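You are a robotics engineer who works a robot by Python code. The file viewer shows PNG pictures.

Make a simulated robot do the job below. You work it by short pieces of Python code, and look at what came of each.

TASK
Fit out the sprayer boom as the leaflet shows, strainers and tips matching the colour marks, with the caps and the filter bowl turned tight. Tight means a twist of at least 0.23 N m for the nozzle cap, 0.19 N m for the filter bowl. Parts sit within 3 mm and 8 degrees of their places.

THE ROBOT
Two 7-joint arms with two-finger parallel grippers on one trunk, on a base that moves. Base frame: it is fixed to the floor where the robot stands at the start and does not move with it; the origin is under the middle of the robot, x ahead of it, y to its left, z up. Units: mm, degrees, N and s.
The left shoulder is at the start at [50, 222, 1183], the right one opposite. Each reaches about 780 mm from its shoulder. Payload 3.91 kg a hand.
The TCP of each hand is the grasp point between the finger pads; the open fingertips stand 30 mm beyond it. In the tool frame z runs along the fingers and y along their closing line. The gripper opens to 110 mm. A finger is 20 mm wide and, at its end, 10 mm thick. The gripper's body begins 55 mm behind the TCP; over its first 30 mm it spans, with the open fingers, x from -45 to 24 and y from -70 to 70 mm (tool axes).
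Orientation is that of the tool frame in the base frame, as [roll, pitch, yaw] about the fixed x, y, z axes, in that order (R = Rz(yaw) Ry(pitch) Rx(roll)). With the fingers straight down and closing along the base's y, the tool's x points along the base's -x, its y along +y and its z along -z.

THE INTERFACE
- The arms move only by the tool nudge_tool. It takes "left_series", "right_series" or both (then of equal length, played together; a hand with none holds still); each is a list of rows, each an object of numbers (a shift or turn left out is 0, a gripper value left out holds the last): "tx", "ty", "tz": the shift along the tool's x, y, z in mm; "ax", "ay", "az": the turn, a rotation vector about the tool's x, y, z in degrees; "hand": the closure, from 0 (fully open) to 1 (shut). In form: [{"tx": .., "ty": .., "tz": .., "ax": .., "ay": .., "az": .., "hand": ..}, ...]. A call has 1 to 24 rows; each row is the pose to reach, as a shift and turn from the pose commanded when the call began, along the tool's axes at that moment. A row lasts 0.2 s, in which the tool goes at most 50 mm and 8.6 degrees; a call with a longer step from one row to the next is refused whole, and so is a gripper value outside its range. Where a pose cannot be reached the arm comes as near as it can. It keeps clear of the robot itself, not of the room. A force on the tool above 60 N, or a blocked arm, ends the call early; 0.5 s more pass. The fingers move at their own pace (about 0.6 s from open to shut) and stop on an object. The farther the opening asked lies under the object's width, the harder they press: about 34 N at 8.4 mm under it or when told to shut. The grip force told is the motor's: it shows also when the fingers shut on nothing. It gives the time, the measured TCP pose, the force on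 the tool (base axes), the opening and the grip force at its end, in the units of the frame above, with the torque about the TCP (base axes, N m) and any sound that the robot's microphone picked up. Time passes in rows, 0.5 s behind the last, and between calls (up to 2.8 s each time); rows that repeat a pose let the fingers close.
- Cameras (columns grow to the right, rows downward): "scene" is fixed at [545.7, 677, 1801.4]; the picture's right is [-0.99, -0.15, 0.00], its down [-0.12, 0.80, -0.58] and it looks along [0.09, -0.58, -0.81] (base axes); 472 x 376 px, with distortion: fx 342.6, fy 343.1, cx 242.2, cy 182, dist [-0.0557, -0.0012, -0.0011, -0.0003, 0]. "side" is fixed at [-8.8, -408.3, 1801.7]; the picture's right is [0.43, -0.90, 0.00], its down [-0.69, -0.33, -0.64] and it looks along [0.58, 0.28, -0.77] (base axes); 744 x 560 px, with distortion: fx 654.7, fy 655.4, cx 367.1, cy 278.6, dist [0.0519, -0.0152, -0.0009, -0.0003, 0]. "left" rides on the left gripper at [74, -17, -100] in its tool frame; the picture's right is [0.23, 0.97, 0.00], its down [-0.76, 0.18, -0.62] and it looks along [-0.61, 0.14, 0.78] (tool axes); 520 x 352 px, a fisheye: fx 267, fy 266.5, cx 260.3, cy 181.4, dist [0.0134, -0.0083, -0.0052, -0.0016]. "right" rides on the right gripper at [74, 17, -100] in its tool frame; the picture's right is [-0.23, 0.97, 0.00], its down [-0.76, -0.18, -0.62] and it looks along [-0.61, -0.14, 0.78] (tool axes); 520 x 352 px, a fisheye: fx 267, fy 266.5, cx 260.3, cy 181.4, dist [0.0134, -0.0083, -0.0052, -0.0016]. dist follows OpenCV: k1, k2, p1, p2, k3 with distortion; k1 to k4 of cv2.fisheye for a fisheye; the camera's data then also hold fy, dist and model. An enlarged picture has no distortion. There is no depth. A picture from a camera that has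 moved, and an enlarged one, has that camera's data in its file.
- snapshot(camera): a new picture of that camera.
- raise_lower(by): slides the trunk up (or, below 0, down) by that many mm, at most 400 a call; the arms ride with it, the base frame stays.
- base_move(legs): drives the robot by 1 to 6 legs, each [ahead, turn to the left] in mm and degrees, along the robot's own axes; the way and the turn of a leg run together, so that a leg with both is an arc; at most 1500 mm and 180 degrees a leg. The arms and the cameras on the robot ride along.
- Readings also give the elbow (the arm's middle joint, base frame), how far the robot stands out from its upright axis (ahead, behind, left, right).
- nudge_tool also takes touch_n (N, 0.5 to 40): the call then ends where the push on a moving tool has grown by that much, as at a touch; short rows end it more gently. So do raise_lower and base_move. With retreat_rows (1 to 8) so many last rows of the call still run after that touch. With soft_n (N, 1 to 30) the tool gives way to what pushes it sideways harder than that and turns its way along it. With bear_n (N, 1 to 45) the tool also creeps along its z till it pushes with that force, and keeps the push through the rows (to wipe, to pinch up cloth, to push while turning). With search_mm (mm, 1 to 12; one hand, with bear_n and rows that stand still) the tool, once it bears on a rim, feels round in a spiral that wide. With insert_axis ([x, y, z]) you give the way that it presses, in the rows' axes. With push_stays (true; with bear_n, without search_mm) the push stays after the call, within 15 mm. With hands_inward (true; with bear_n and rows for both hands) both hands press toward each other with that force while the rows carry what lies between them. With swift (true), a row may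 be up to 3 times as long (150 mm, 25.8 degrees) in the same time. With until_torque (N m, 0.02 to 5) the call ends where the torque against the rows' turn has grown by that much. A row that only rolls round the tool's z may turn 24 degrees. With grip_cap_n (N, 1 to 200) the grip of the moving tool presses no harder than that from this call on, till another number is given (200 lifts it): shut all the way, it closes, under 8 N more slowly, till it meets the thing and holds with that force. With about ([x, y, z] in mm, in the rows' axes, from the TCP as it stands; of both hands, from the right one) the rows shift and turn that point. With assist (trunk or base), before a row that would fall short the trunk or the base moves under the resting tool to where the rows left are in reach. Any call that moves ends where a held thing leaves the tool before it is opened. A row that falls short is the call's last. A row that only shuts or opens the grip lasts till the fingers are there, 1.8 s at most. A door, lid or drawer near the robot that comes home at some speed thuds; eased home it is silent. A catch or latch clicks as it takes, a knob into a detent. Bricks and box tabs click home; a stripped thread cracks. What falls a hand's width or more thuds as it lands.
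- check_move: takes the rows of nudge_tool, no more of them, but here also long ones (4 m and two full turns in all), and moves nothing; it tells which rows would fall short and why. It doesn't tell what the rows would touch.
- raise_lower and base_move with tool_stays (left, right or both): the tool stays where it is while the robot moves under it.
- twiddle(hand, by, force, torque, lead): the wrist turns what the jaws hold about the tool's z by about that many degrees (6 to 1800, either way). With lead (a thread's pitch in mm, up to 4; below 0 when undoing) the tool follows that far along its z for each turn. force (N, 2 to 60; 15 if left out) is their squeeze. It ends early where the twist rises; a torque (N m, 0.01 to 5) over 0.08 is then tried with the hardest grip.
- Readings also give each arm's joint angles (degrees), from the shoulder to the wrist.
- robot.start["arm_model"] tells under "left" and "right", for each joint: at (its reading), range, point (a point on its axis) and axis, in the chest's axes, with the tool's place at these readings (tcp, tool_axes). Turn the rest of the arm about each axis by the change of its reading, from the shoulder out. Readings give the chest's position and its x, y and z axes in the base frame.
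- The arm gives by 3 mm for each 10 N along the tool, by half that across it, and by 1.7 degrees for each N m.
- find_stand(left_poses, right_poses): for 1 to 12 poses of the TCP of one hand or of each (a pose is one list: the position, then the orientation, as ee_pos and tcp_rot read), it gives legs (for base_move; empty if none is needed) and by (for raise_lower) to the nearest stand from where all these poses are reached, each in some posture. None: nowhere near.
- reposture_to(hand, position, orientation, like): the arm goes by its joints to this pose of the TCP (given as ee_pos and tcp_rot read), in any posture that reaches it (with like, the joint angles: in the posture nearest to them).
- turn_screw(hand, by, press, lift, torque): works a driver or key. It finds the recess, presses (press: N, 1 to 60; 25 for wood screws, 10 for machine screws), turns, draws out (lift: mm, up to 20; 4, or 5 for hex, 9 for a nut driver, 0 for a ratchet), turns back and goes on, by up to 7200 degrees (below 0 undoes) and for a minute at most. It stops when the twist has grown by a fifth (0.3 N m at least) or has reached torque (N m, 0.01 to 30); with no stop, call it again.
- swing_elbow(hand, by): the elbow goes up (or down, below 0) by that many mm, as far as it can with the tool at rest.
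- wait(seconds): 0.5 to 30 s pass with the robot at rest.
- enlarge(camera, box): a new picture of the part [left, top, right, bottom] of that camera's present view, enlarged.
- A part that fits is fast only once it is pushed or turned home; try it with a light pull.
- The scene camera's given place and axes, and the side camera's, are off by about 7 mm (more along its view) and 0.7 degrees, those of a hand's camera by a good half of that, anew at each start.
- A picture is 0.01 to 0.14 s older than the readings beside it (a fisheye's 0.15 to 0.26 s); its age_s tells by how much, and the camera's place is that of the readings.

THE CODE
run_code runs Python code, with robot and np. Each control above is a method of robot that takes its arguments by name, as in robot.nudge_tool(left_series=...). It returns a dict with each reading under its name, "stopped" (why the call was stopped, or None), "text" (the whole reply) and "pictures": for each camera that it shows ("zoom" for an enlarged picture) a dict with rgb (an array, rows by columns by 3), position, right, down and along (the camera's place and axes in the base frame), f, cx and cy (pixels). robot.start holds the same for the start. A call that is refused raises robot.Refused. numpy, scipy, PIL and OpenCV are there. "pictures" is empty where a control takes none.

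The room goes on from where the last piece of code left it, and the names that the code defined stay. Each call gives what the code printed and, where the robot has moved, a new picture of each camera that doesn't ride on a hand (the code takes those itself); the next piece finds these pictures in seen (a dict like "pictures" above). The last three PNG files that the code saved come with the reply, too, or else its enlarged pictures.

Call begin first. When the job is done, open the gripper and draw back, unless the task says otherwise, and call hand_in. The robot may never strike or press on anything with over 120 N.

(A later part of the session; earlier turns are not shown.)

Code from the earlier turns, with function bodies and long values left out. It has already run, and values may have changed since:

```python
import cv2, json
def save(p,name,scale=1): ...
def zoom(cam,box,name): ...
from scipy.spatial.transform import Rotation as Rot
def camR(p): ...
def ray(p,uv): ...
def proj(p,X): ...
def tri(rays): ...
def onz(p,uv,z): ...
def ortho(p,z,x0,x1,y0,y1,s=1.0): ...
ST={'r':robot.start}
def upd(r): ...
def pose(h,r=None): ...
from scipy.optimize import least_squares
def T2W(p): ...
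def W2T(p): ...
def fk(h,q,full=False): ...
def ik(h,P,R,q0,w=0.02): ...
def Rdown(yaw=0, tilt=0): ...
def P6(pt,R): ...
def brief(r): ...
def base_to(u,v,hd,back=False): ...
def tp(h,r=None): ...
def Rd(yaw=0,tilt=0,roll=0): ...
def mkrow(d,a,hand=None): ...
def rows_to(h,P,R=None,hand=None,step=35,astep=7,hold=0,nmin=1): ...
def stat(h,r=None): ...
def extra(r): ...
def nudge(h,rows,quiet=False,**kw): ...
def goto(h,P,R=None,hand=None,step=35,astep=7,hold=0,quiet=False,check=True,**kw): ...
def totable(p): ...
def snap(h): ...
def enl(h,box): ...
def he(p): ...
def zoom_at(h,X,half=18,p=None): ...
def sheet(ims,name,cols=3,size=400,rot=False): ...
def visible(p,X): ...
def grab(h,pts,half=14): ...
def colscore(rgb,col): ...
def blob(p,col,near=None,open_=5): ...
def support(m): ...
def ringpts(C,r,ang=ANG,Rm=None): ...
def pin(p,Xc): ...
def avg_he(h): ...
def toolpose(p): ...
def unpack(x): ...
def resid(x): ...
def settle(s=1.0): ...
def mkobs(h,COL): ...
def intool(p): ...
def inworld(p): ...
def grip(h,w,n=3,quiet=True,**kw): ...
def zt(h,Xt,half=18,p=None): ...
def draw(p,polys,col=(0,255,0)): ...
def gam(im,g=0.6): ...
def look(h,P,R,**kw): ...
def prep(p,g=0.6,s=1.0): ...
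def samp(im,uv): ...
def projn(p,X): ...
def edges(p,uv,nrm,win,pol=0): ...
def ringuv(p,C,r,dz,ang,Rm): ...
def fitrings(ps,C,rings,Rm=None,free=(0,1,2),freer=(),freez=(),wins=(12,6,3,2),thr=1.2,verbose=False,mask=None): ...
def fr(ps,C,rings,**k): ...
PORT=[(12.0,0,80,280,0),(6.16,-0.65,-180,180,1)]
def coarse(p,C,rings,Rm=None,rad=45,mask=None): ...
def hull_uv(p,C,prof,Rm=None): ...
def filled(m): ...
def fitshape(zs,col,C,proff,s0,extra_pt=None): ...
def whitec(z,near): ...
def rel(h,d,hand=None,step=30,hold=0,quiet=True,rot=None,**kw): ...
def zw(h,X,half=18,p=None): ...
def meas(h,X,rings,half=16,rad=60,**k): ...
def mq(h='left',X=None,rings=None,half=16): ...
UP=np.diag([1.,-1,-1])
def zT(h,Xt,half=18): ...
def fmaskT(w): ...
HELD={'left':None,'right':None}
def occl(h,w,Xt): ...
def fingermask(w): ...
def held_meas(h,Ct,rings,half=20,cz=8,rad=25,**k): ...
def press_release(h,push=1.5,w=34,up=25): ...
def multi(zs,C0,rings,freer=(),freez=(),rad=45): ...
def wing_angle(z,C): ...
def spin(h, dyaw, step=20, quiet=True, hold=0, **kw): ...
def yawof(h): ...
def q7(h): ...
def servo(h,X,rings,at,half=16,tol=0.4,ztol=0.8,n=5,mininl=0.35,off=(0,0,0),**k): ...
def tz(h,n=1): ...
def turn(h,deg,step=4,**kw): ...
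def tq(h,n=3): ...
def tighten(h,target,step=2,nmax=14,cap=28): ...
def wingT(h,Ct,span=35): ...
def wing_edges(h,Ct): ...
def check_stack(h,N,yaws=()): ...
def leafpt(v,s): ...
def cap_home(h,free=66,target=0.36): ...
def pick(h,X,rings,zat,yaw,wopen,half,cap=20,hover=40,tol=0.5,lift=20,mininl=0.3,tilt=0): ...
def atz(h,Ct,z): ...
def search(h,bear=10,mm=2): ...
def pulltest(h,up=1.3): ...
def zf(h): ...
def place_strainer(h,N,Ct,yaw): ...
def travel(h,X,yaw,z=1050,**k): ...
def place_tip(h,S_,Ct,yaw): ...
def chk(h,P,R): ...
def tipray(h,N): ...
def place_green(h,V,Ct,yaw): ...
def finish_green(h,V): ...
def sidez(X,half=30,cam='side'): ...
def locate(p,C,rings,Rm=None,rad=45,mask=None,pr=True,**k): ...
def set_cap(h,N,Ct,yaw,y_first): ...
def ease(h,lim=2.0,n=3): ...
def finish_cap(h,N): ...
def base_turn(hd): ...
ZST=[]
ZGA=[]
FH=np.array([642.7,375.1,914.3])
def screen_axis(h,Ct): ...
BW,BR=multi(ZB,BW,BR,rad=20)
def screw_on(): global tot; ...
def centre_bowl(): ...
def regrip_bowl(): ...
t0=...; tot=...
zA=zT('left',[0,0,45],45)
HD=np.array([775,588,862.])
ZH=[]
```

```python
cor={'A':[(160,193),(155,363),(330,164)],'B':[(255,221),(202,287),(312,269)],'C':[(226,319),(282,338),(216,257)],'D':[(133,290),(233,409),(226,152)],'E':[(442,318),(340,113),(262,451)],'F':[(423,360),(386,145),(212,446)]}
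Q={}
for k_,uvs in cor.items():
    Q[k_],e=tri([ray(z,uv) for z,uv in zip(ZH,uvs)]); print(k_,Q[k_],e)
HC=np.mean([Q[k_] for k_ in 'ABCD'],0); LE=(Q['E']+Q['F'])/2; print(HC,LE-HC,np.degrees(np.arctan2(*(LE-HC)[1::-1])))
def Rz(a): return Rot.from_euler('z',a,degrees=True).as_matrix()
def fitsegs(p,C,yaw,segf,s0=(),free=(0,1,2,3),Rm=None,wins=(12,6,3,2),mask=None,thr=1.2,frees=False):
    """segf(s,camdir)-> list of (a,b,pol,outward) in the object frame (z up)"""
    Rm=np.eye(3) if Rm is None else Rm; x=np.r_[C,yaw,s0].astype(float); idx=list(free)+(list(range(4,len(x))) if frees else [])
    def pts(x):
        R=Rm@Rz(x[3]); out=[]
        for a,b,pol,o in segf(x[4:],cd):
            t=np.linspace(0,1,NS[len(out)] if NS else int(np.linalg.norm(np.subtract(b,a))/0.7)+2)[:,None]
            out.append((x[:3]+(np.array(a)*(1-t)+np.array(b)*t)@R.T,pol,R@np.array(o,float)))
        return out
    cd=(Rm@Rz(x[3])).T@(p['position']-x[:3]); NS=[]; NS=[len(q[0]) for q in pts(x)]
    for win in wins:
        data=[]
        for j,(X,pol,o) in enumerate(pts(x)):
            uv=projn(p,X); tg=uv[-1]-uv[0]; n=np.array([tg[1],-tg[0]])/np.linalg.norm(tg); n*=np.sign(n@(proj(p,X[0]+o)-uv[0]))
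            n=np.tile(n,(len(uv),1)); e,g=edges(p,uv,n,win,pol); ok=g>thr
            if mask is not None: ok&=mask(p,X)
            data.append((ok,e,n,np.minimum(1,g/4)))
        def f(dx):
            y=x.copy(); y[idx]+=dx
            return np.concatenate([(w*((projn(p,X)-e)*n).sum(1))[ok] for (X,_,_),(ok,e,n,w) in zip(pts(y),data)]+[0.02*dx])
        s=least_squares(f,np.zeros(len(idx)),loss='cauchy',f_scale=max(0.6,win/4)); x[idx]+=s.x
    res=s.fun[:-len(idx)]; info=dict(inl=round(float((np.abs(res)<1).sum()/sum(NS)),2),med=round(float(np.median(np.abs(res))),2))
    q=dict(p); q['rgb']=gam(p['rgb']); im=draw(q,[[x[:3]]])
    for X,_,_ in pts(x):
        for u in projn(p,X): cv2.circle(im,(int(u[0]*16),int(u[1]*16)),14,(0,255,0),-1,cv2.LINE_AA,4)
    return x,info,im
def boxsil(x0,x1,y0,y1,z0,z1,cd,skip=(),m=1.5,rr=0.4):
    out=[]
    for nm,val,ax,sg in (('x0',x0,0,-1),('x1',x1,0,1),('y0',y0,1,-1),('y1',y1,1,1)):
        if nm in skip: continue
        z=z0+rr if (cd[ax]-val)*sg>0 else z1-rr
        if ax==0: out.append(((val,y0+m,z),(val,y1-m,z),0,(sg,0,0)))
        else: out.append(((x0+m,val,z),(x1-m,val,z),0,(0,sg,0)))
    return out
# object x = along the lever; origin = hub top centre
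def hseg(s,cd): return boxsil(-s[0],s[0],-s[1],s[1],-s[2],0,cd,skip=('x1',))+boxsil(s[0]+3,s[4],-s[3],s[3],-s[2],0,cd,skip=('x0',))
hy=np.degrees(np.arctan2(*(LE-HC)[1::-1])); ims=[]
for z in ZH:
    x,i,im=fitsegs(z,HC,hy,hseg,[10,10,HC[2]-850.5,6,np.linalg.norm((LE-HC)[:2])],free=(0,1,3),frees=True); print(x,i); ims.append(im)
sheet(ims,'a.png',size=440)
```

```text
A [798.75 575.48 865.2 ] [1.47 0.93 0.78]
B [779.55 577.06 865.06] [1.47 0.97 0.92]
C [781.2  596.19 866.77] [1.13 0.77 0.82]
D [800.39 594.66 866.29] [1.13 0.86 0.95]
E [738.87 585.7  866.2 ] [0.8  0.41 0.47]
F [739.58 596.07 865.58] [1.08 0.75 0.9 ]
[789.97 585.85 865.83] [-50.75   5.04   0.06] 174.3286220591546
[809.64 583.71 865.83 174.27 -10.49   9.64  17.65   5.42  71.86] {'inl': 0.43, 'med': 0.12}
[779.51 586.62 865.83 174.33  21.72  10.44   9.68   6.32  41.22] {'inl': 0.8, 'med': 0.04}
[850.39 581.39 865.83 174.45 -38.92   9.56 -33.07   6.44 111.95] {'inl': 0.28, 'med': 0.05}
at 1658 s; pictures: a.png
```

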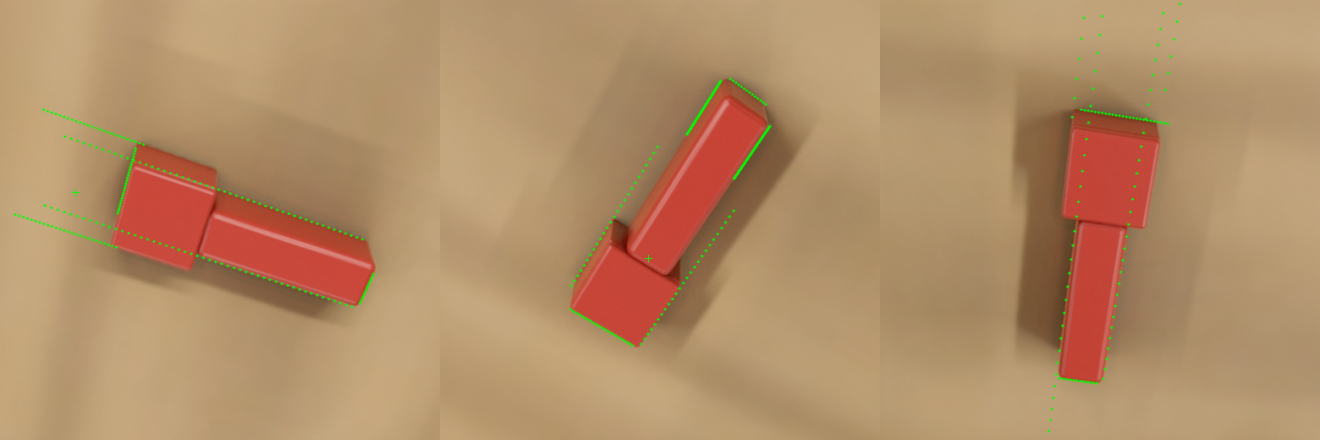

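```python
def hseg(s,cd):
    a,H,b,L=s
    out=boxsil(-a,a,-a,a,-H,0,cd,skip=('x1',))+boxsil(a+4,L,-b,b,-H,0,cd,skip=('x0',))
    if cd[0]<a: out+=[((a,sg*7.2,-0.4),(a,sg*8.8,-0.4),0,(1,0,0)) for sg in (-1,1)]
    return out
ims=[]
for z in ZH:
    x,i,im=fitsegs(z,HC,hy,lambda s,cd:hseg([s[0],15.6,s[1],s[2]],cd),[10,6,51.5],free=(0,1,3),frees=True); print(x,i); ims.append(im)
sheet(ims,'a.png',size=400)
k=520/430
ST0,e=tri([ray(z,np.array(uv)*k) for z,uv in zip(ZST,[(211,227),(644-430,226),(1075-860,224)])]); print('stem',ST0,e)
def sseg(s,cd): return [((sg*s[0],-2.6,0),(sg*s[0],2.6,0),0,(sg,0,0)) for sg in(-1,1)]+[((-2.6,sg*s[0],0),(2.6,sg*s[0],0),0,(0,sg,0)) for sg in(-1,1)]
ims=[]
for z in ZST:
    x,i,im=fitsegs(z,ST0,0,sseg,[3.9],free=(0,1,3),frees=True,wins=(6,3,2)); print(x,i); ims.append(im)
print('stem foot',tri([ray(ZST[0],np.array((192,156))*k),ray(ZST[2],np.array((1108-860,166))*k)]))
sheet(ims,'b.png',size=400)
```

```text
[789.22 585.42 865.83 174.27  10.05   5.75  51.37] {'inl': 0.82, 'med': 0.09}
[791.2  585.89 865.83 174.26  10.02   5.83  51.83] {'inl': 0.94, 'med': 0.05}
[790.67 587.04 865.83 174.91   9.52   6.    51.97] {'inl': 0.72, 'med': 0.2}
stem [640.64 -25.33 915.47] [0.41 0.34 0.09]
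[640.71 -25.25 915.47   0.09   4.04] {'inl': 0.58, 'med': 0.06}
[641.99 -26.68 915.47   0.71   4.77] {'inl': 0.36, 'med': 0.07}
[640.64 -25.45 915.47  -0.53   3.97] {'inl': 0.47, 'med': 0.09}
stem foot (array([636.82, -29.54, 902.93]), array([0.22, 0.22]))
at 1658 s; pictures: a.png, b.png
```

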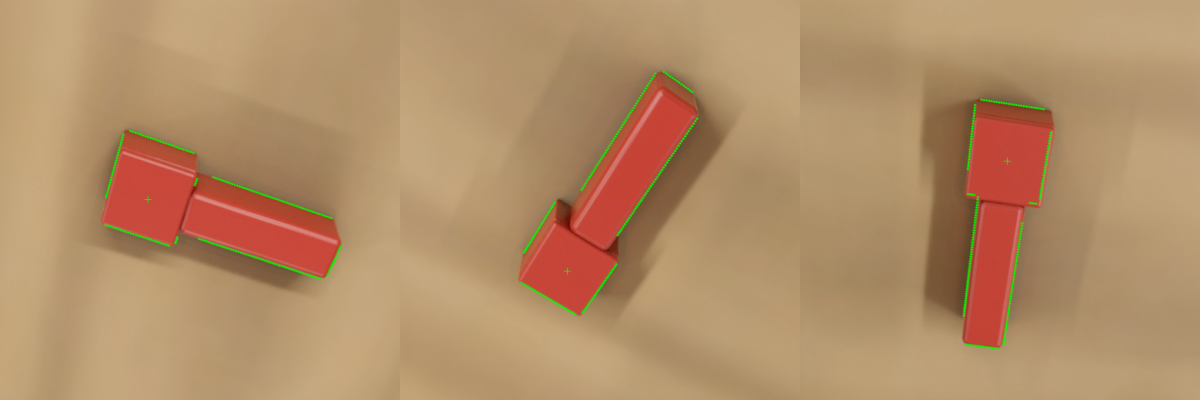

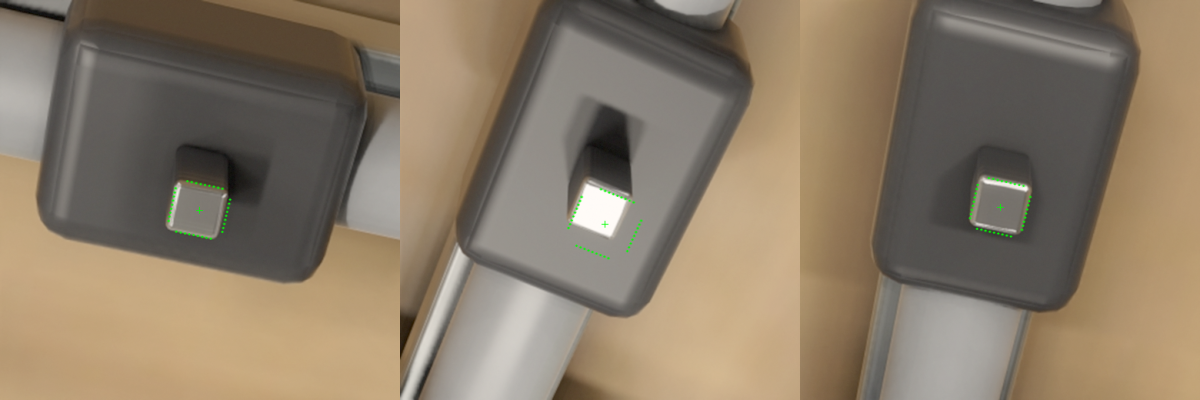

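```python
HSEG=lambda s,cd:hseg([10.03,15.6,5.8,51.6],cd)
def servo2(h,X,yaw,segf,at,half,tol=0.45,ztol=1.0,n=5,free=(0,1,3),mininl=0.3,zc=0,off=(0,0,0),wins=(16,8,4,2),yawoff=None):
    for it in range(n):
        z=zw(h,np.array(X)+[0,0,zc],half); x,i,im=fitsegs(z,X,yaw,segf,free=free,wins=wins,mask=fingermask(ST['r'][h+'_gripper_width']))
        P,R=z['tool']; X=x[:3]; yaw=x[3]; print('  meas',x,'tool',R.T@(X-P),i)
        if i['inl']<mininl: sheet([im],'a.png',size=520); raise RuntimeError('bad fit')
        a=R@np.array([at[0],at[1],30.])-np.array([0,0,at[2]-30]); d=X+np.array(off)-P-a
        dy=0 if yawoff is None else (yaw+yawoff-yawof(h)+180)%360-180
        if np.linalg.norm(d[:2])<tol and abs(d[2])<ztol and abs(dy)<0.6 or it==n-1: break
        rel(h,d*(1 if np.linalg.norm(d)>1.5 else 0.7),hold=1,step=10,rot=[0,0,dy]); settle()
    print('  left over',d,dy); return X,yaw,im,d
HC=np.array([790.3,585.9,865.9])
goto('left',HC+[0,0,45],Rd(174.3),hand=1-44/110,hold=2,quiet=True); settle()
X,hy,im,d=servo2('left',HC,174.3,HSEG,[0,0,42],half=50,n=3,tol=0.8,yawoff=0)
r=rel('left',d*[0.5,0.5,1]+[0,0,-25],step=4,hold=1,touch_n=4); settle(); assert not r['stopped']
X,hy,im2,d=servo2('left',X,hy,HSEG,[0,0,17],half=50,n=5,yawoff=0,wins=(8,4,2))
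sheet([im,im2],'a.png',size=480)
```

```text
meas [790.97 586.08 865.9  174.43] tool [ 0.7 -0.7 45.5] {'inl': 0.76, 'med': 0.18}
  meas [791.63 585.5  865.9  174.53] tool [-0.63  0.15 41.91] {'inl': 0.76, 'med': 0.13}
  left over [-0.63 -0.06  0.09] -0.07449928820227569
  meas [790.53 585.86 865.9  174.37] tool [-0.07  1.42 16.84] {'inl': 0.7, 'med': 0.11}
  meas [790.34 584.66 865.9  174.32] tool [-0.42  0.49 18.26] {'inl': 0.72, 'med': 0.11}
  meas [790.66 585.85 865.9  174.2 ] tool [ 0.86 -0.13 15.23] {'inl': 0.72, 'med': 0.14}
  meas [791.11 585.25 865.9  174.37] tool [-0.14 -0.61 16.66] {'inl': 0.69, 'med': 0.13}
  meas [790.43 585.88 865.9  174.31] tool [-0.64 -0.37 18.63] {'inl': 0.74, 'med': 0.1}
  left over [-0.61  0.39 -1.63] -0.38769902818228275
at 1671 s; pictures: scene, side, a.png
```

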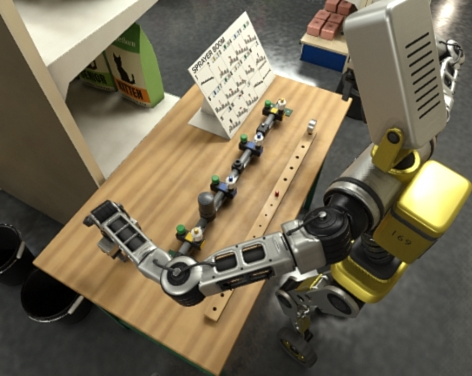

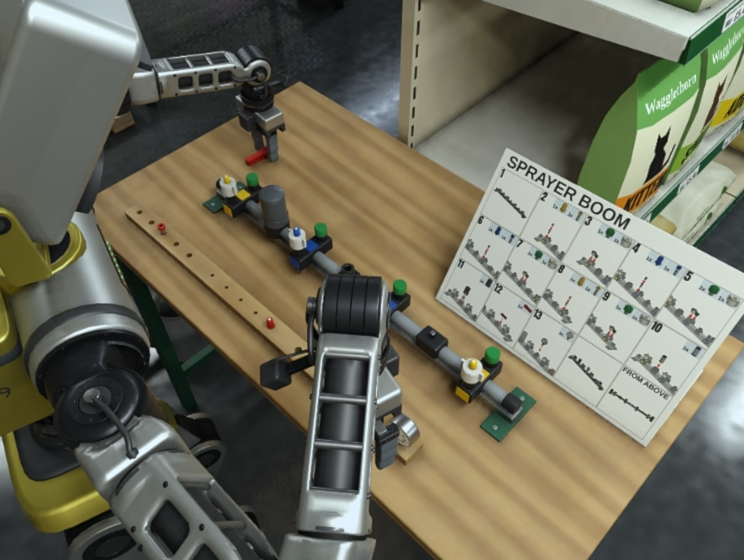

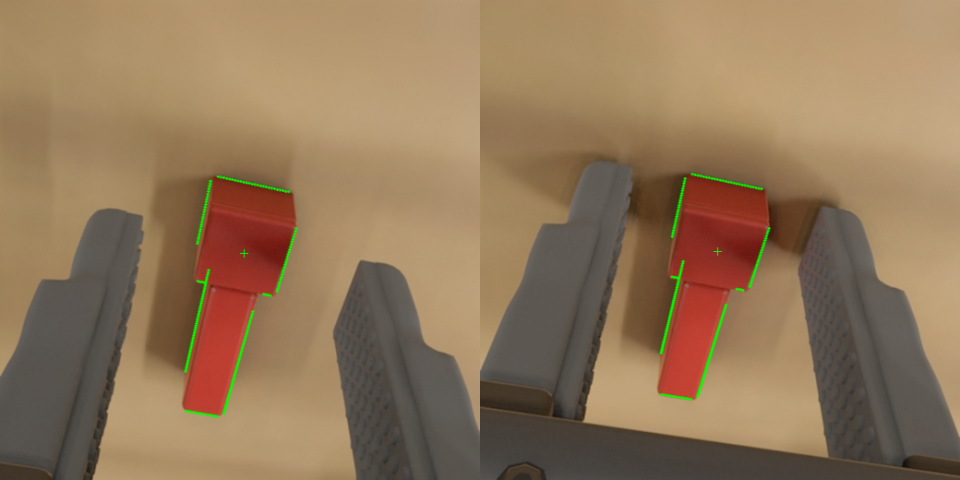

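```python
def handleT(h,x0):
    z=zT(h,[-12,0,22],46); x,i,im=fitsegs(z,x0[:3],x0[3],HSEG,Rm=UP,mask=fmaskT(ST['r'][h+'_gripper_width']),wins=(10,5,3,2)); print('  handle in tool',x,i); return x,im
x0,im=handleT('left',[-0.5,-0.3,18,180])
grip('left',0,n=6,quiet=False,grip_cap_n=200)
rel('left',[0,0,15],step=4,quiet=False); rel('left',[0,0,45]); settle()
xh,im2=handleT('left',x0)
sheet([im,im2],'a.png',size=480)
```

```text
handle in tool [ -0.49  -0.41  18.14 179.68] {'inl': 0.55, 'med': 0.11}
left P=[791.15 584.51 885.  ] yaw=174.6 tilt=-0.0 roll=-0.1 F=[ 0.85 -0.35 -0.5 ] T=[-0.03  0.   -0.01] w=19.6 g=33.8 q=[66, 59, -73, 61, -99, 81, 11] stop=None
left P=[791.62 584.67 898.3 ] yaw=174.6 tilt=-0.0 roll=-0.1 F=[-0.03  0.09 -0.9 ] T=[ 0.02 -0.02  0.02] w=19.6 g=34.3 q=[67, 60, -72, 62, -99, 82, 12] stop=None
  handle in tool [ -0.34  -0.13  18.07 179.24] {'inl': 0.41, 'med': 0.03}
at 1675 s; pictures: scene, side, a.png
```

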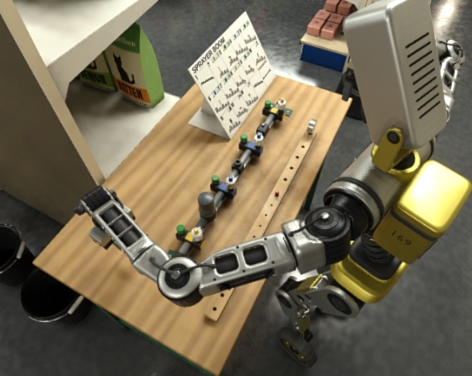

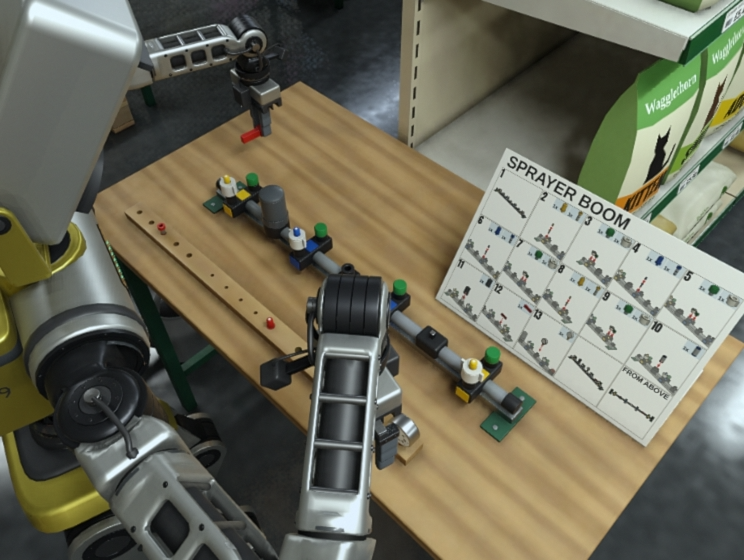

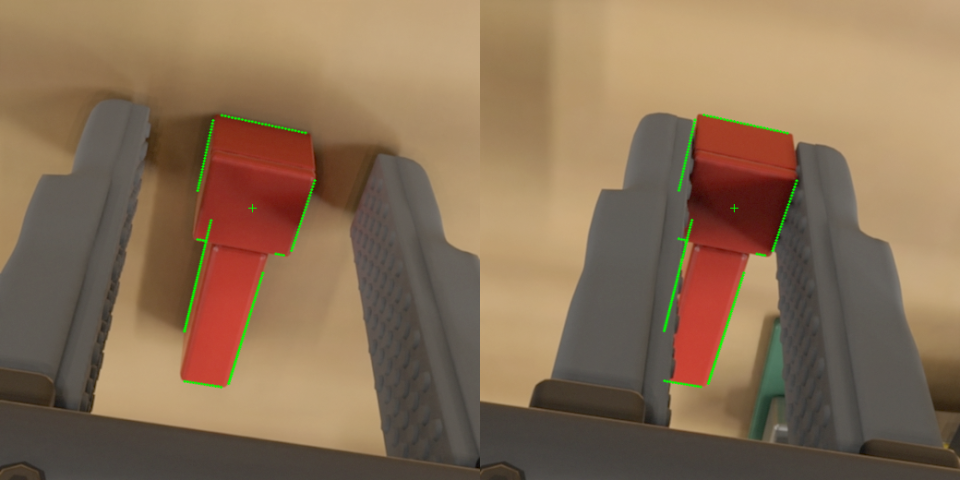

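```python
HELD['left']=(xh[0],0,[(11,xh[2],xh[2]+15.6)])
goto('left',[785,585,1080],Rd(174),quiet=True,hold=1)
goto('left',[580,400,1080],Rd(174),quiet=True,hold=2)
r=base_to(182,-85,0); settle(); stat('left'); stat('right')
goto('left',[640,-25,1060],Rd(200),quiet=False,hold=2); settle(0.5)
spin('left',(269.7-yawof('left'))%360,step=10,hold=2); settle(0.5)
goto('left',ST0+[0,0,90],Rd(269.7),quiet=False,hold=2); settle()
z=zw('left',ST0-[0,0,6],30)
xh2,im2=handleT('left',xh)
sheet([gam(z['rgb']),im2],'a.png',size=520)
```

```text
[[0.0, -73.78267306763055], [340.00028874442233, 0.0], [0.0, 90.48267306763057]] None base(u,v,hd) [179.63 -90.74] -1.8999999999999986
left P=[ 531.26  151.75 1081.8 ] yaw=-171.3 tilt=0.1 roll=-0.0 F=[-0.19  0.25  0.6 ] T=[ 0.02 -0.    0.  ] w=19.5 g=34.3 q=[83, 65, -64, 126, -80, 108, 72] stop=None
right P=[ 461.98 -408.56 1129.2 ] yaw=-1.7 tilt=-0.1 roll=-0.2 F=[ 0.1   0.35 -0.2 ] T=[-0.03  0.01  0.01] w=110.0 g=0.1 q=[94, 79, -63, 129, -69, 113, -125] stop=None
left P=[ 638.83  -25.56 1058.6 ] yaw=-160.3 tilt=-0.2 roll=0.0 F=[ 0.51 -1.2   0.5 ] T=[-0.01 -0.03  0.02] w=19.5 g=34.3 q=[89, 26, -78, 94, -90, 101, 89] stop=None
left P=[ 639.9   -23.73 1004.8 ] yaw=-89.8 tilt=0.2 roll=0.3 F=[-0.06  0.19 -0.5 ] T=[-0.03  0.04  0.01] w=19.5 g=34.4 q=[84, 27, -81, 95, -96, 96, 159] stop=None
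  handle in tool [ -1.16   0.5   20.24 179.32] {'inl': 0.34, 'med': 0.06}
at 1695 s; pictures: scene, side, a.png
```

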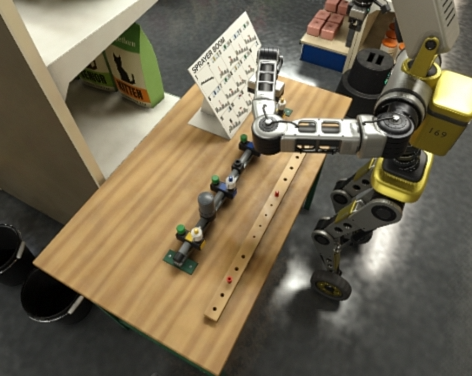

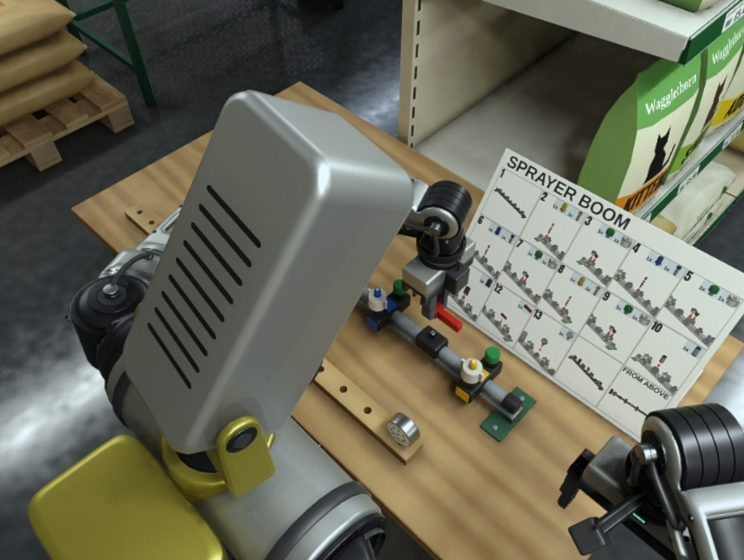

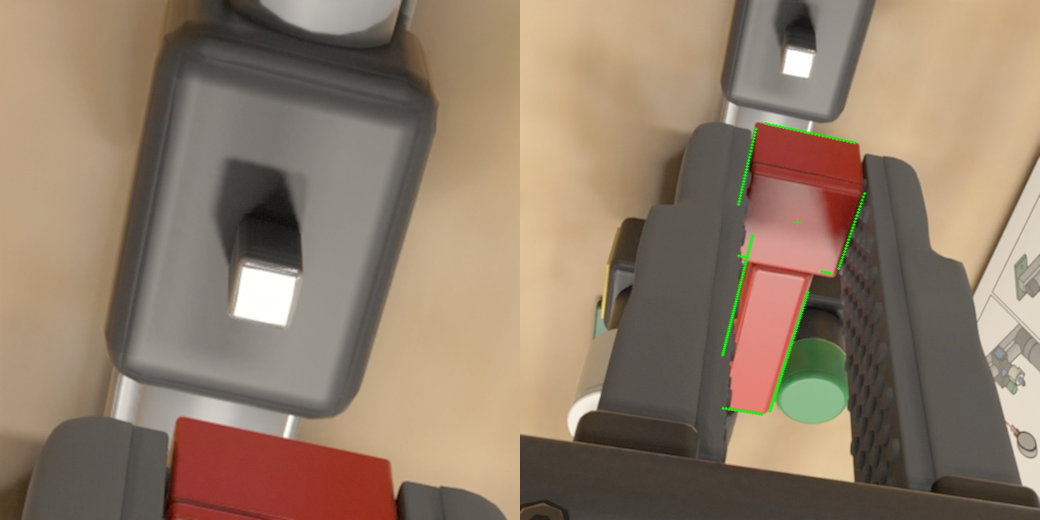

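```python
def stem_meas(h):
    z=zw(h,ST0,14); a=np.asarray(z['rgb']).astype(float).min(2); m=(a>0.85*np.percentile(a,99.5)).astype(np.uint8)
    m=cv2.morphologyEx(m,cv2.MORPH_OPEN,np.ones((15,15),np.uint8)); n,lab,st,cen=cv2.connectedComponentsWithStats(m)
    i=1+np.argmin(np.linalg.norm(cen[1:]-proj(z,ST0),axis=1)); X=onz(z,cen[i],ST0[2])
    x,inf,im=fitsegs(z,X,-0.3,sseg,[3.3],free=(0,1,3),frees=True,wins=(8,4,2)); P,R=z['tool']
    print('  stem',X,x,inf,'tool',R.T@(x[:3]-P),st[i,4]); return x[:3],P,R,im
for zt_,n in ((80,2),(68,4)):
    for it in range(n):
        X,P,R,im=stem_meas('left'); d=X-P-(R@np.array([-0.4,0,30.])-[0,0,zt_-30])
        if (np.linalg.norm(d[:2])<0.4 and abs(d[2])<1.5) or (it==n-1 and zt_==68): break
        rel('left',d*(1 if np.linalg.norm(d)>1.5 else 0.7),hold=1,step=8); settle()
print(d,yawof('left'))
r=rel('left',d*[0.5,0.5,1]+[0,0,-28],step=3,hold=1,touch_n=3,quiet=False); assert not r['stopped']
r=rel('left',[0,0,-19],step=1,touch_n=4,quiet=False); settle()
print('hub bottom z',zf('left')-33.7,tq('left',1))
sheet([im,gam(zT('left',[0,0,35],32)['rgb'])],'a.png',size=450)
```

```text
stem [641.23 -25.55 915.47] [641.22 -25.6  915.47   1.86   3.2 ] {'inl': 0.89, 'med': 0.22} tool [-1.69  0.57 89.68] 3380
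  stem [640.96 -25.33 915.47] [640.56 -25.42 915.47   1.     3.17] {'inl': 0.81, 'med': 0.3} tool [ 1.85 -1.04 79.81] 3229
  stem [640.29 -24.58 915.47] [640.29 -24.64 915.47   2.5    3.21] {'inl': 0.72, 'med': 0.15} tool [-0.15 -0.13 80.23] 3666
  stem [641.38 -25.81 915.47] [640.9  -25.88 915.47   0.53   3.17] {'inl': 0.64, 'med': 0.08} tool [ 1.2   0.68 68.91] 2873
  stem [641.62 -25.61 915.47] [641.94 -25.67 915.47   0.53   3.17] {'inl': 0.28, 'med': 0.07} tool [-0.58  1.04 66.82] 1708
  stem [643.31 -23.85 915.47] [642.79 -23.95 915.47   4.37   3.11] {'inl': 0.39, 'med': 0.39} tool [ 0.7  -0.96 67.46] 1178
[-0.77  0.94  0.54] -89.80000000000001
left P=[641.45 -25.53 956.7 ] yaw=-89.8 tilt=0.2 roll=0.3 F=[ 0.51  0.38 -0.3 ] T=[ 0.   -0.01  0.  ] w=19.5 g=34.5 q=[79, 27, -84, 94, -100, 91, 158] stop=None
left P=[641.71 -23.76 944.6 ] yaw=-90.0 tilt=0.3 roll=-0.2 F=[-3.19 -1.48 -0.3 ] T=[-0.03  0.06  0.02] w=19.5 g=33.6 q=[78, 27, -84, 92, -100, 90, 157] stop=stopped in row 13 (left hand): the force on the tool changed by as much as was asked; the commanded pose now lies on the row's line, as far along as the tool got
  extra: {'stopped in row 13 (left hand)': "the force on the tool changed by as much as was asked; the commanded pose now lies on the row's line, as far along as the tool got"}
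hub bottom z 911.1536051200267 (-0.02, array([-2.13, -0.81,  0.26]))
at 1710 s; pictures: scene, side, a.png
```

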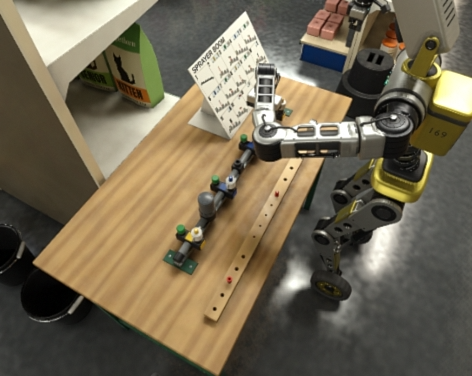

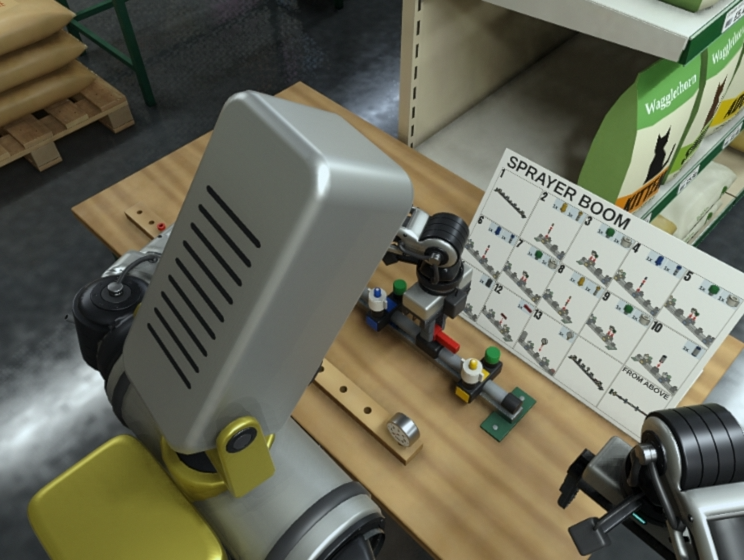

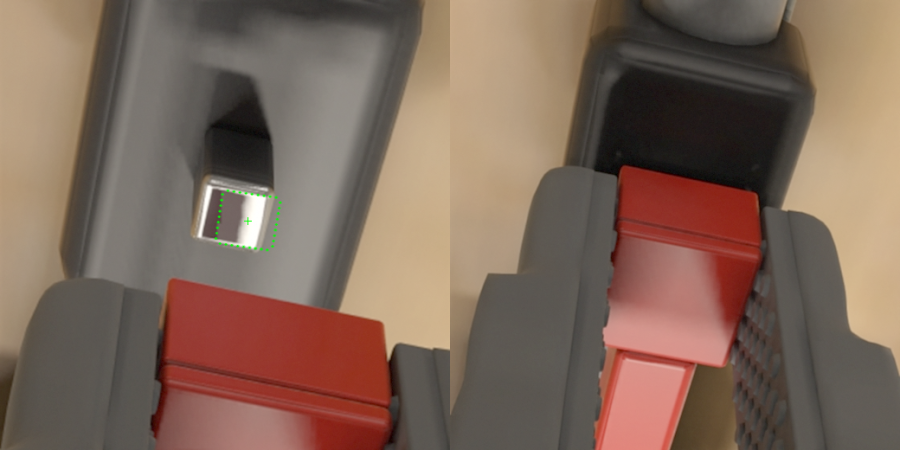

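```python
rel('left',[-0.8,-0.4,0],hold=1); ease('left',lim=1.5)
r=nudge('left',[dict(tz=0)]*16,bear_n=12); print(r.get('heard'))
print('hub bottom z',zf('left')-33.7,tq('left',1))
xh2,im2=handleT('left',xh)
sheet([im2,gam(sidez(ST0,45)['rgb'])],'a.png',size=480)
```

```text
side force [-0.83 -0.15 -0.37]
left P=[641.52 -24.14 937.8 ] yaw=-89.9 tilt=0.6 roll=-0.3 F=[-2.12  4.14 13.  ] T=[-0.14  0.21 -0.04] w=19.5 g=33.9 q=[77, 27, -85, 92, -101, 89, 157] stop=None
  extra: {'heard': 'snap'}
snap
hub bottom z 902.834330643158 (-0.02, array([-2.53,  4.86, 12.55]))
  handle in tool [  1.36  -0.46  15.68 179.47] {'inl': 0.36, 'med': 0.06}
at 1716 s; pictures: scene, side, a.png
```

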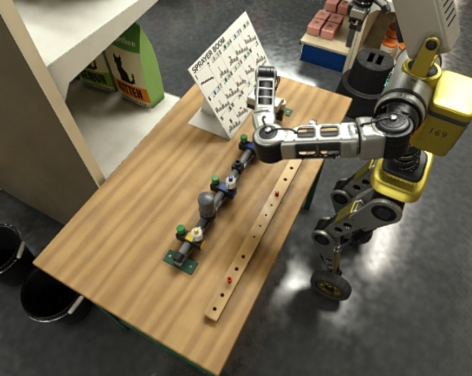

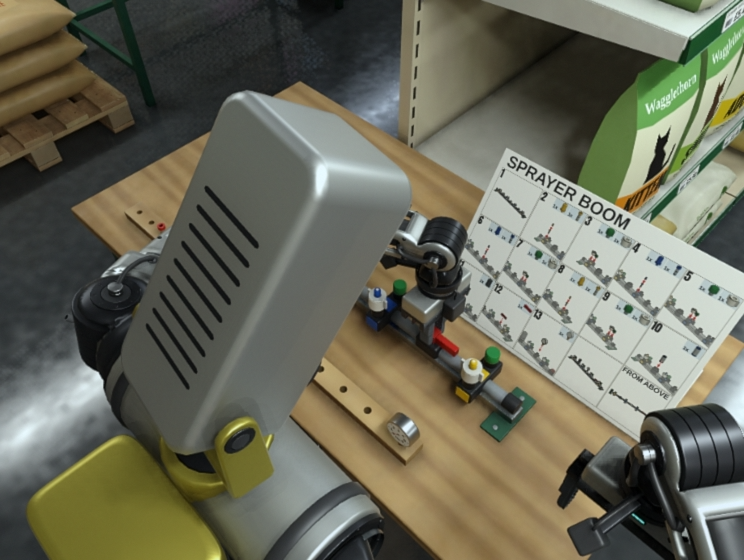

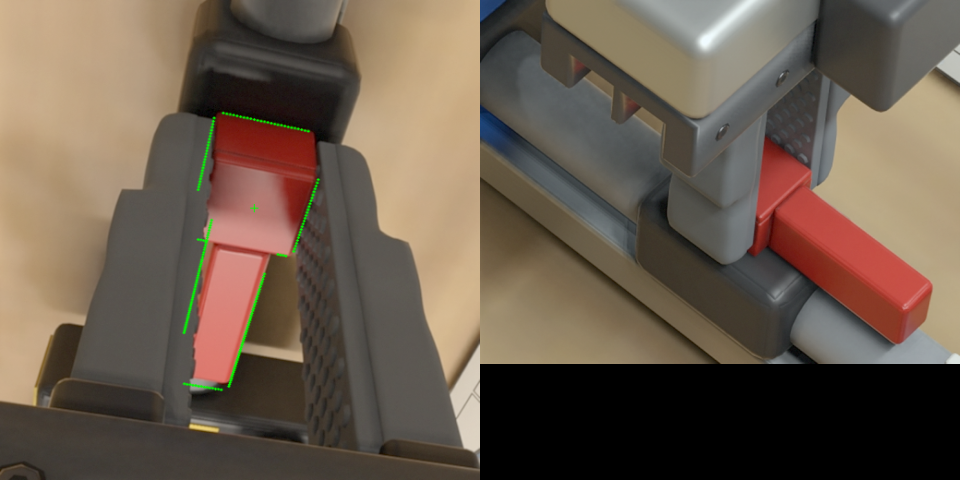

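```python
rel('left',[0,0,3.8],step=1,hold=2); print(tq('left',1)); pulltest('left')
grip('left',44,n=3); HELD['left']=None
rel('left',[0,0,65],step=8,hold=1); settle()
ims=[]
for dy in (0,-90,-90):
    if dy: spin('left',dy,step=12,hold=2); settle()
    z=zw('left',[640.6,-42,912],50); x,i,im=fitsegs(z,[640.6,-25.3,918.6],-90.3,HSEG,wins=(12,6,3,2),free=(0,1,3),mask=fingermask(44)); print(x,i); ims.append(im)
sheet(ims,'a.png',size=400)
SK=np.array([641.6,175,915.]); ZK=[]
travel('left',SK,90,1045)
for P,yaw in [([641.6,175,1010],90),([641.6,175,1010],175),([625,175,1005],5),([590,175,1005],5)]:
    p=look('left',P,Rd(yaw),quiet=True); ZK.append(zw('left',SK,24,p))
sheet([gam(z['rgb']) for z in ZK],'b.png',size=400,cols=2)
```

```text
(-0.05, array([-3.38,  2.48,  4.55]))
  pull force [-2.78  2.32  3.3 ]
[640.61 -25.37 918.6  -89.55] {'inl': 0.36, 'med': 0.17}
[641.09 -24.71 918.6  -90.13] {'inl': 0.52, 'med': 0.23}
[641.52 -24.67 918.6  -90.04] {'inl': 0.77, 'med': 0.09}
at 1747 s; pictures: scene, side, a.png, b.png
```

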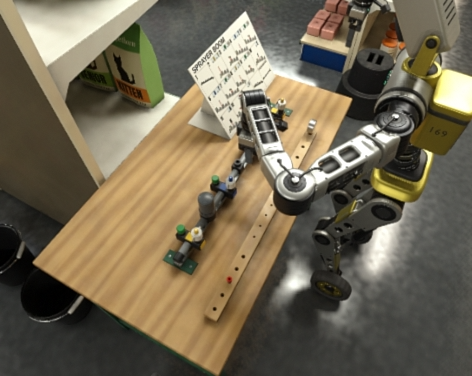

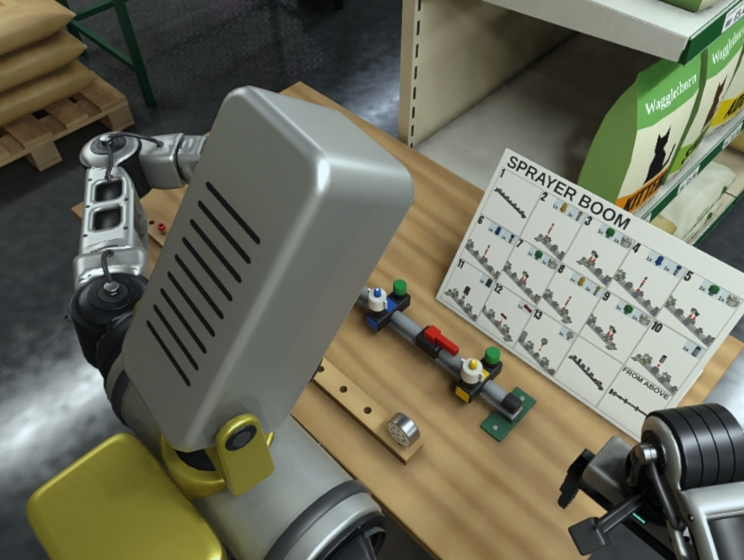

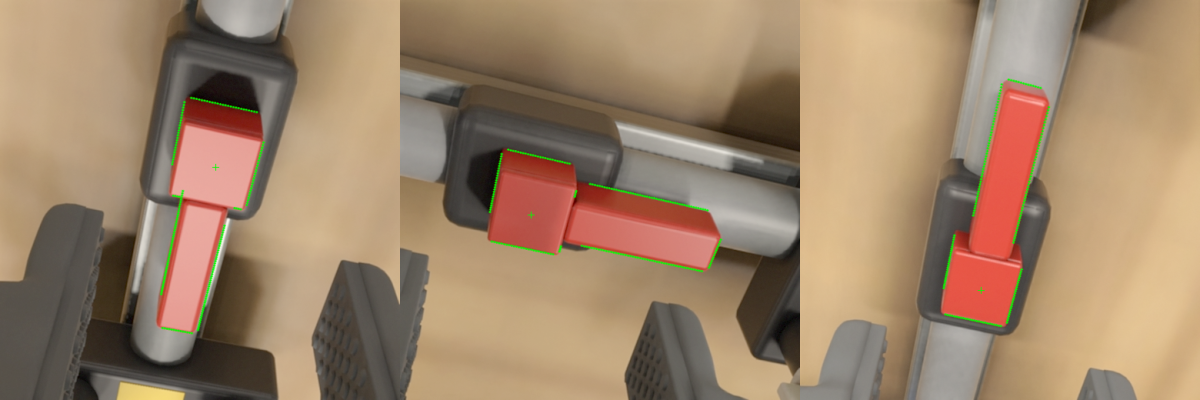

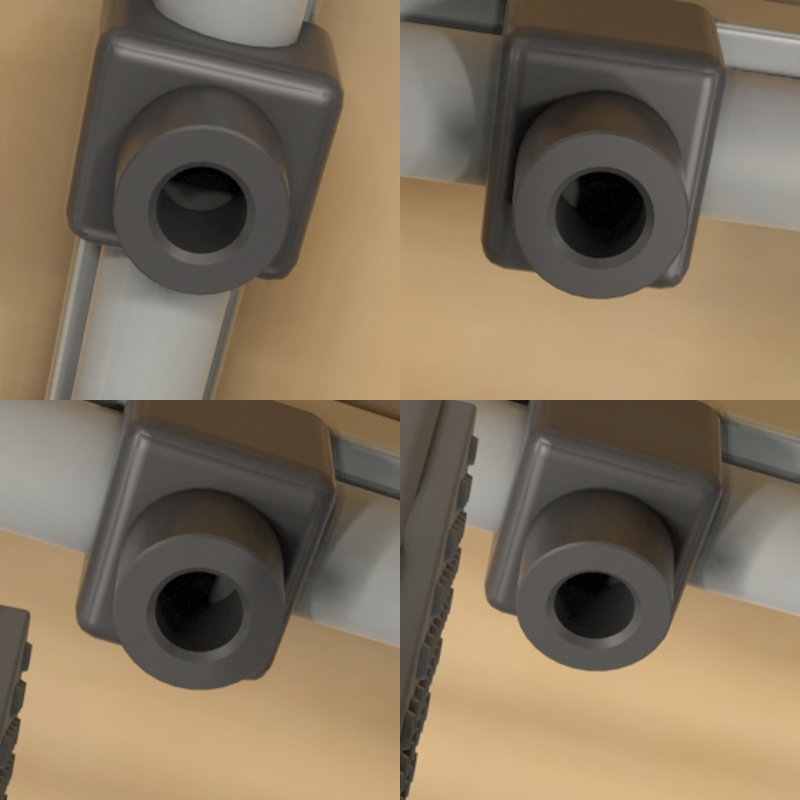

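```python
SK,_=multi(ZK,SK,PORT)
for z in ZK: locate(z,SK,PORT)
travel('left',[470,-112],0,1050)
ZG2=[]
for P,yaw in [([430,-112,975],0),([445,-85,975],-35),([445,-140,975],35)]:
    p=look('left',P,Rd(yaw),quiet=False,hand=0); ZG2.append(zw('left',[475,-112,900],42,p))
sheet([gam(z['rgb'],0.8) for z in ZG2],'a.png',size=520,cols=2)
```

```text
[641.45 174.5  917.66] [0.13 0.36 0.29 0.68] scale [99.7 99.2 99.2 98.9] [(11.91, 0.0, 80, 280, 0), (6.11, -0.64, -180, 180, 1)]
[641.43 174.87 917.1 ] [(12.0, 0.0), (6.16, -0.65)] {'inl': 0.9, 'med': 0.08}
[640.65 174.73 916.04] [(12.0, 0.0), (6.16, -0.65)] {'inl': 0.83, 'med': 0.07}
[642.39 174.87 916.3 ] [(12.0, 0.0), (6.16, -0.65)] {'inl': 0.84, 'med': 0.07}
[642.73 174.14 915.41] [(12.0, 0.0), (6.16, -0.65)] {'inl': 0.92, 'med': 0.07}
left P=[ 430.06 -115.88  974.9 ] yaw=-0.2 tilt=0.2 roll=-0.2 F=[ 0.16 -0.79  0.3 ] T=[0.02 0.03 0.03] w=110.1 g=0.1 q=[83, 11, -93, 124, -98, 90, -65] stop=None
left P=[444.91 -83.53 975.5 ] yaw=-35.3 tilt=0.1 roll=-0.1 F=[ 0.06 -0.19 -0.6 ] T=[-0.01  0.01  0.04] w=110.1 g=0.1 q=[85, 18, -94, 127, -97, 88, -104] stop=None
left P=[ 444.69 -138.94  974.5 ] yaw=35.0 tilt=-0.1 roll=0.4 F=[0.25 0.51 0.9 ] T=[0.   0.   0.02] w=110.1 g=0.0 q=[82, 7, -91, 117, -98, 92, -33] stop=None
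at 1759 s; pictures: scene, side, a.png
```

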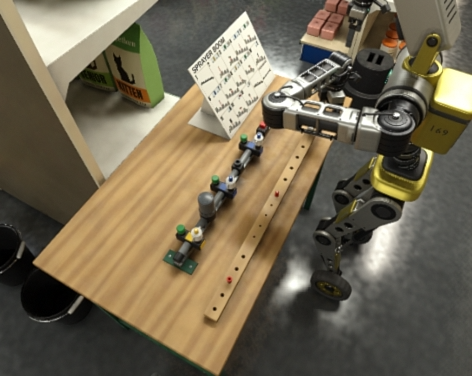

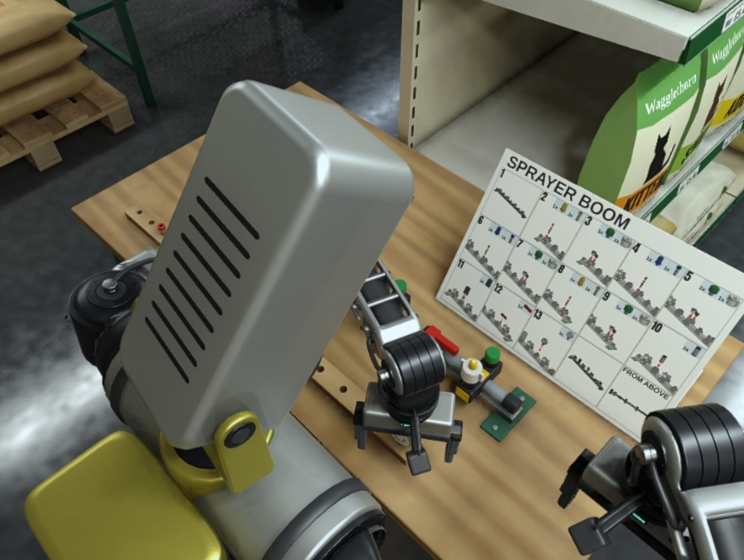

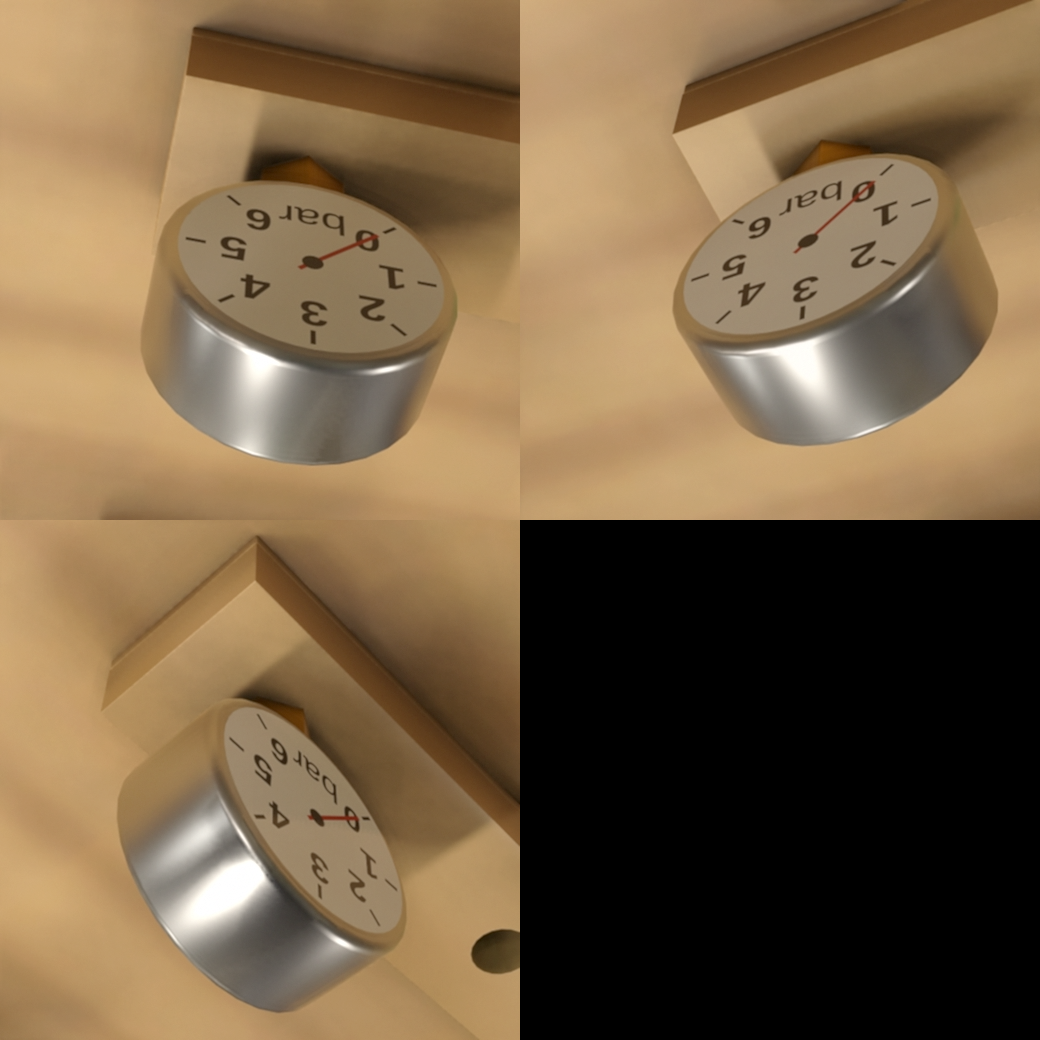

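```python
DC,e=tri([ray(z,uv) for z,uv in zip(ZG2,[(313,263),(288,241),(317,298)])]); print(DC,e)
for nm,uvs in [('tick5',[(187,239),(173,280),(230,218)]),('tick1',[(436,286),(410,200),(396,369)]),('tick3',[(313,343),(282,319),(321,378)])]:
    X,e=tri([ray(z,uv) for z,uv in zip(ZG2,uvs)]); print(nm,X-DC,e)
RmG=np.array([[0,0,-1.],[0,1,0],[1,0,0]])   # x up, z = dial normal (-u)
def onplane(p,uv,X,n):
    o,d=ray(p,uv); return o+d*((X-o)@n)/(d@n)
rd=np.linalg.norm(onplane(ZG2[0],(178,236),DC,np.array([1.,0,0]))-DC); print(rd)
ims=[]
for z in ZG2:
    C,r_,i,im=fr(z,DC,[(rd,0,-180,180,0)],Rm=RmG,free=(1,2),freer=(0,),wins=(8,4,2))
    C,r_,i,im=fr(z,C,[r_[0],(25,-21,-55,55,0)],Rm=RmG,free=(1,2),freez=(1,),wins=(14,7,3,2)); ims+=im
sheet(ims,'a.png',size=420)
# side views: thickness and middle
for z,uvs in [(ZGA[0],[(199,280),(311,300)]),(ZGA[3],[(695-480,690-480),(803-480,730-480)])]:
    print([onz(z,np.array(uv)*520/480,DC[2]+23.5) for uv in uvs])
```

```text
[ 468.84 -104.57  906.23] [0.28 0.61 0.84]
tick5 [ -0.03 -20.61  -0.23] [0.19 0.54 0.7 ]
tick1 [ 0.23 20.68 -0.27] [0.28 0.55 0.79]
tick3 [-0.12 -0.04 20.59] [0.41 0.46 0.82]
22.220080758594772
[ 468.84 -104.8   905.6 ] [(21.95, 0.0)] {'inl': 0.7, 'med': 0.14}
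[ 468.84 -104.8   905.61] [(21.95, 0.0), (25.0, -20.85)] {'inl': 0.71, 'med': 0.16}
[ 468.84 -104.95  904.7 ] [(22.26, 0.0)] {'inl': 0.5, 'med': 0.16}
[ 468.84 -104.95  904.7 ] [(22.26, 0.0), (25.0, -21.52)] {'inl': 0.51, 'med': 0.16}
[ 468.84 -105.18  907.9 ] [(21.76, 0.0)] {'inl': 0.7, 'med': 0.19}
[ 468.84 -105.18  907.91] [(21.76, 0.0), (25.0, -20.93)] {'inl': 0.69, 'med': 0.25}
[array([ 489.51, -116.39,  929.73]), array([ 468.69, -117.18,  929.73])]
[array([469.84, -95.29, 929.73]), array([489.93, -94.79, 929.73])]
at 1759 s; pictures: a.png
```

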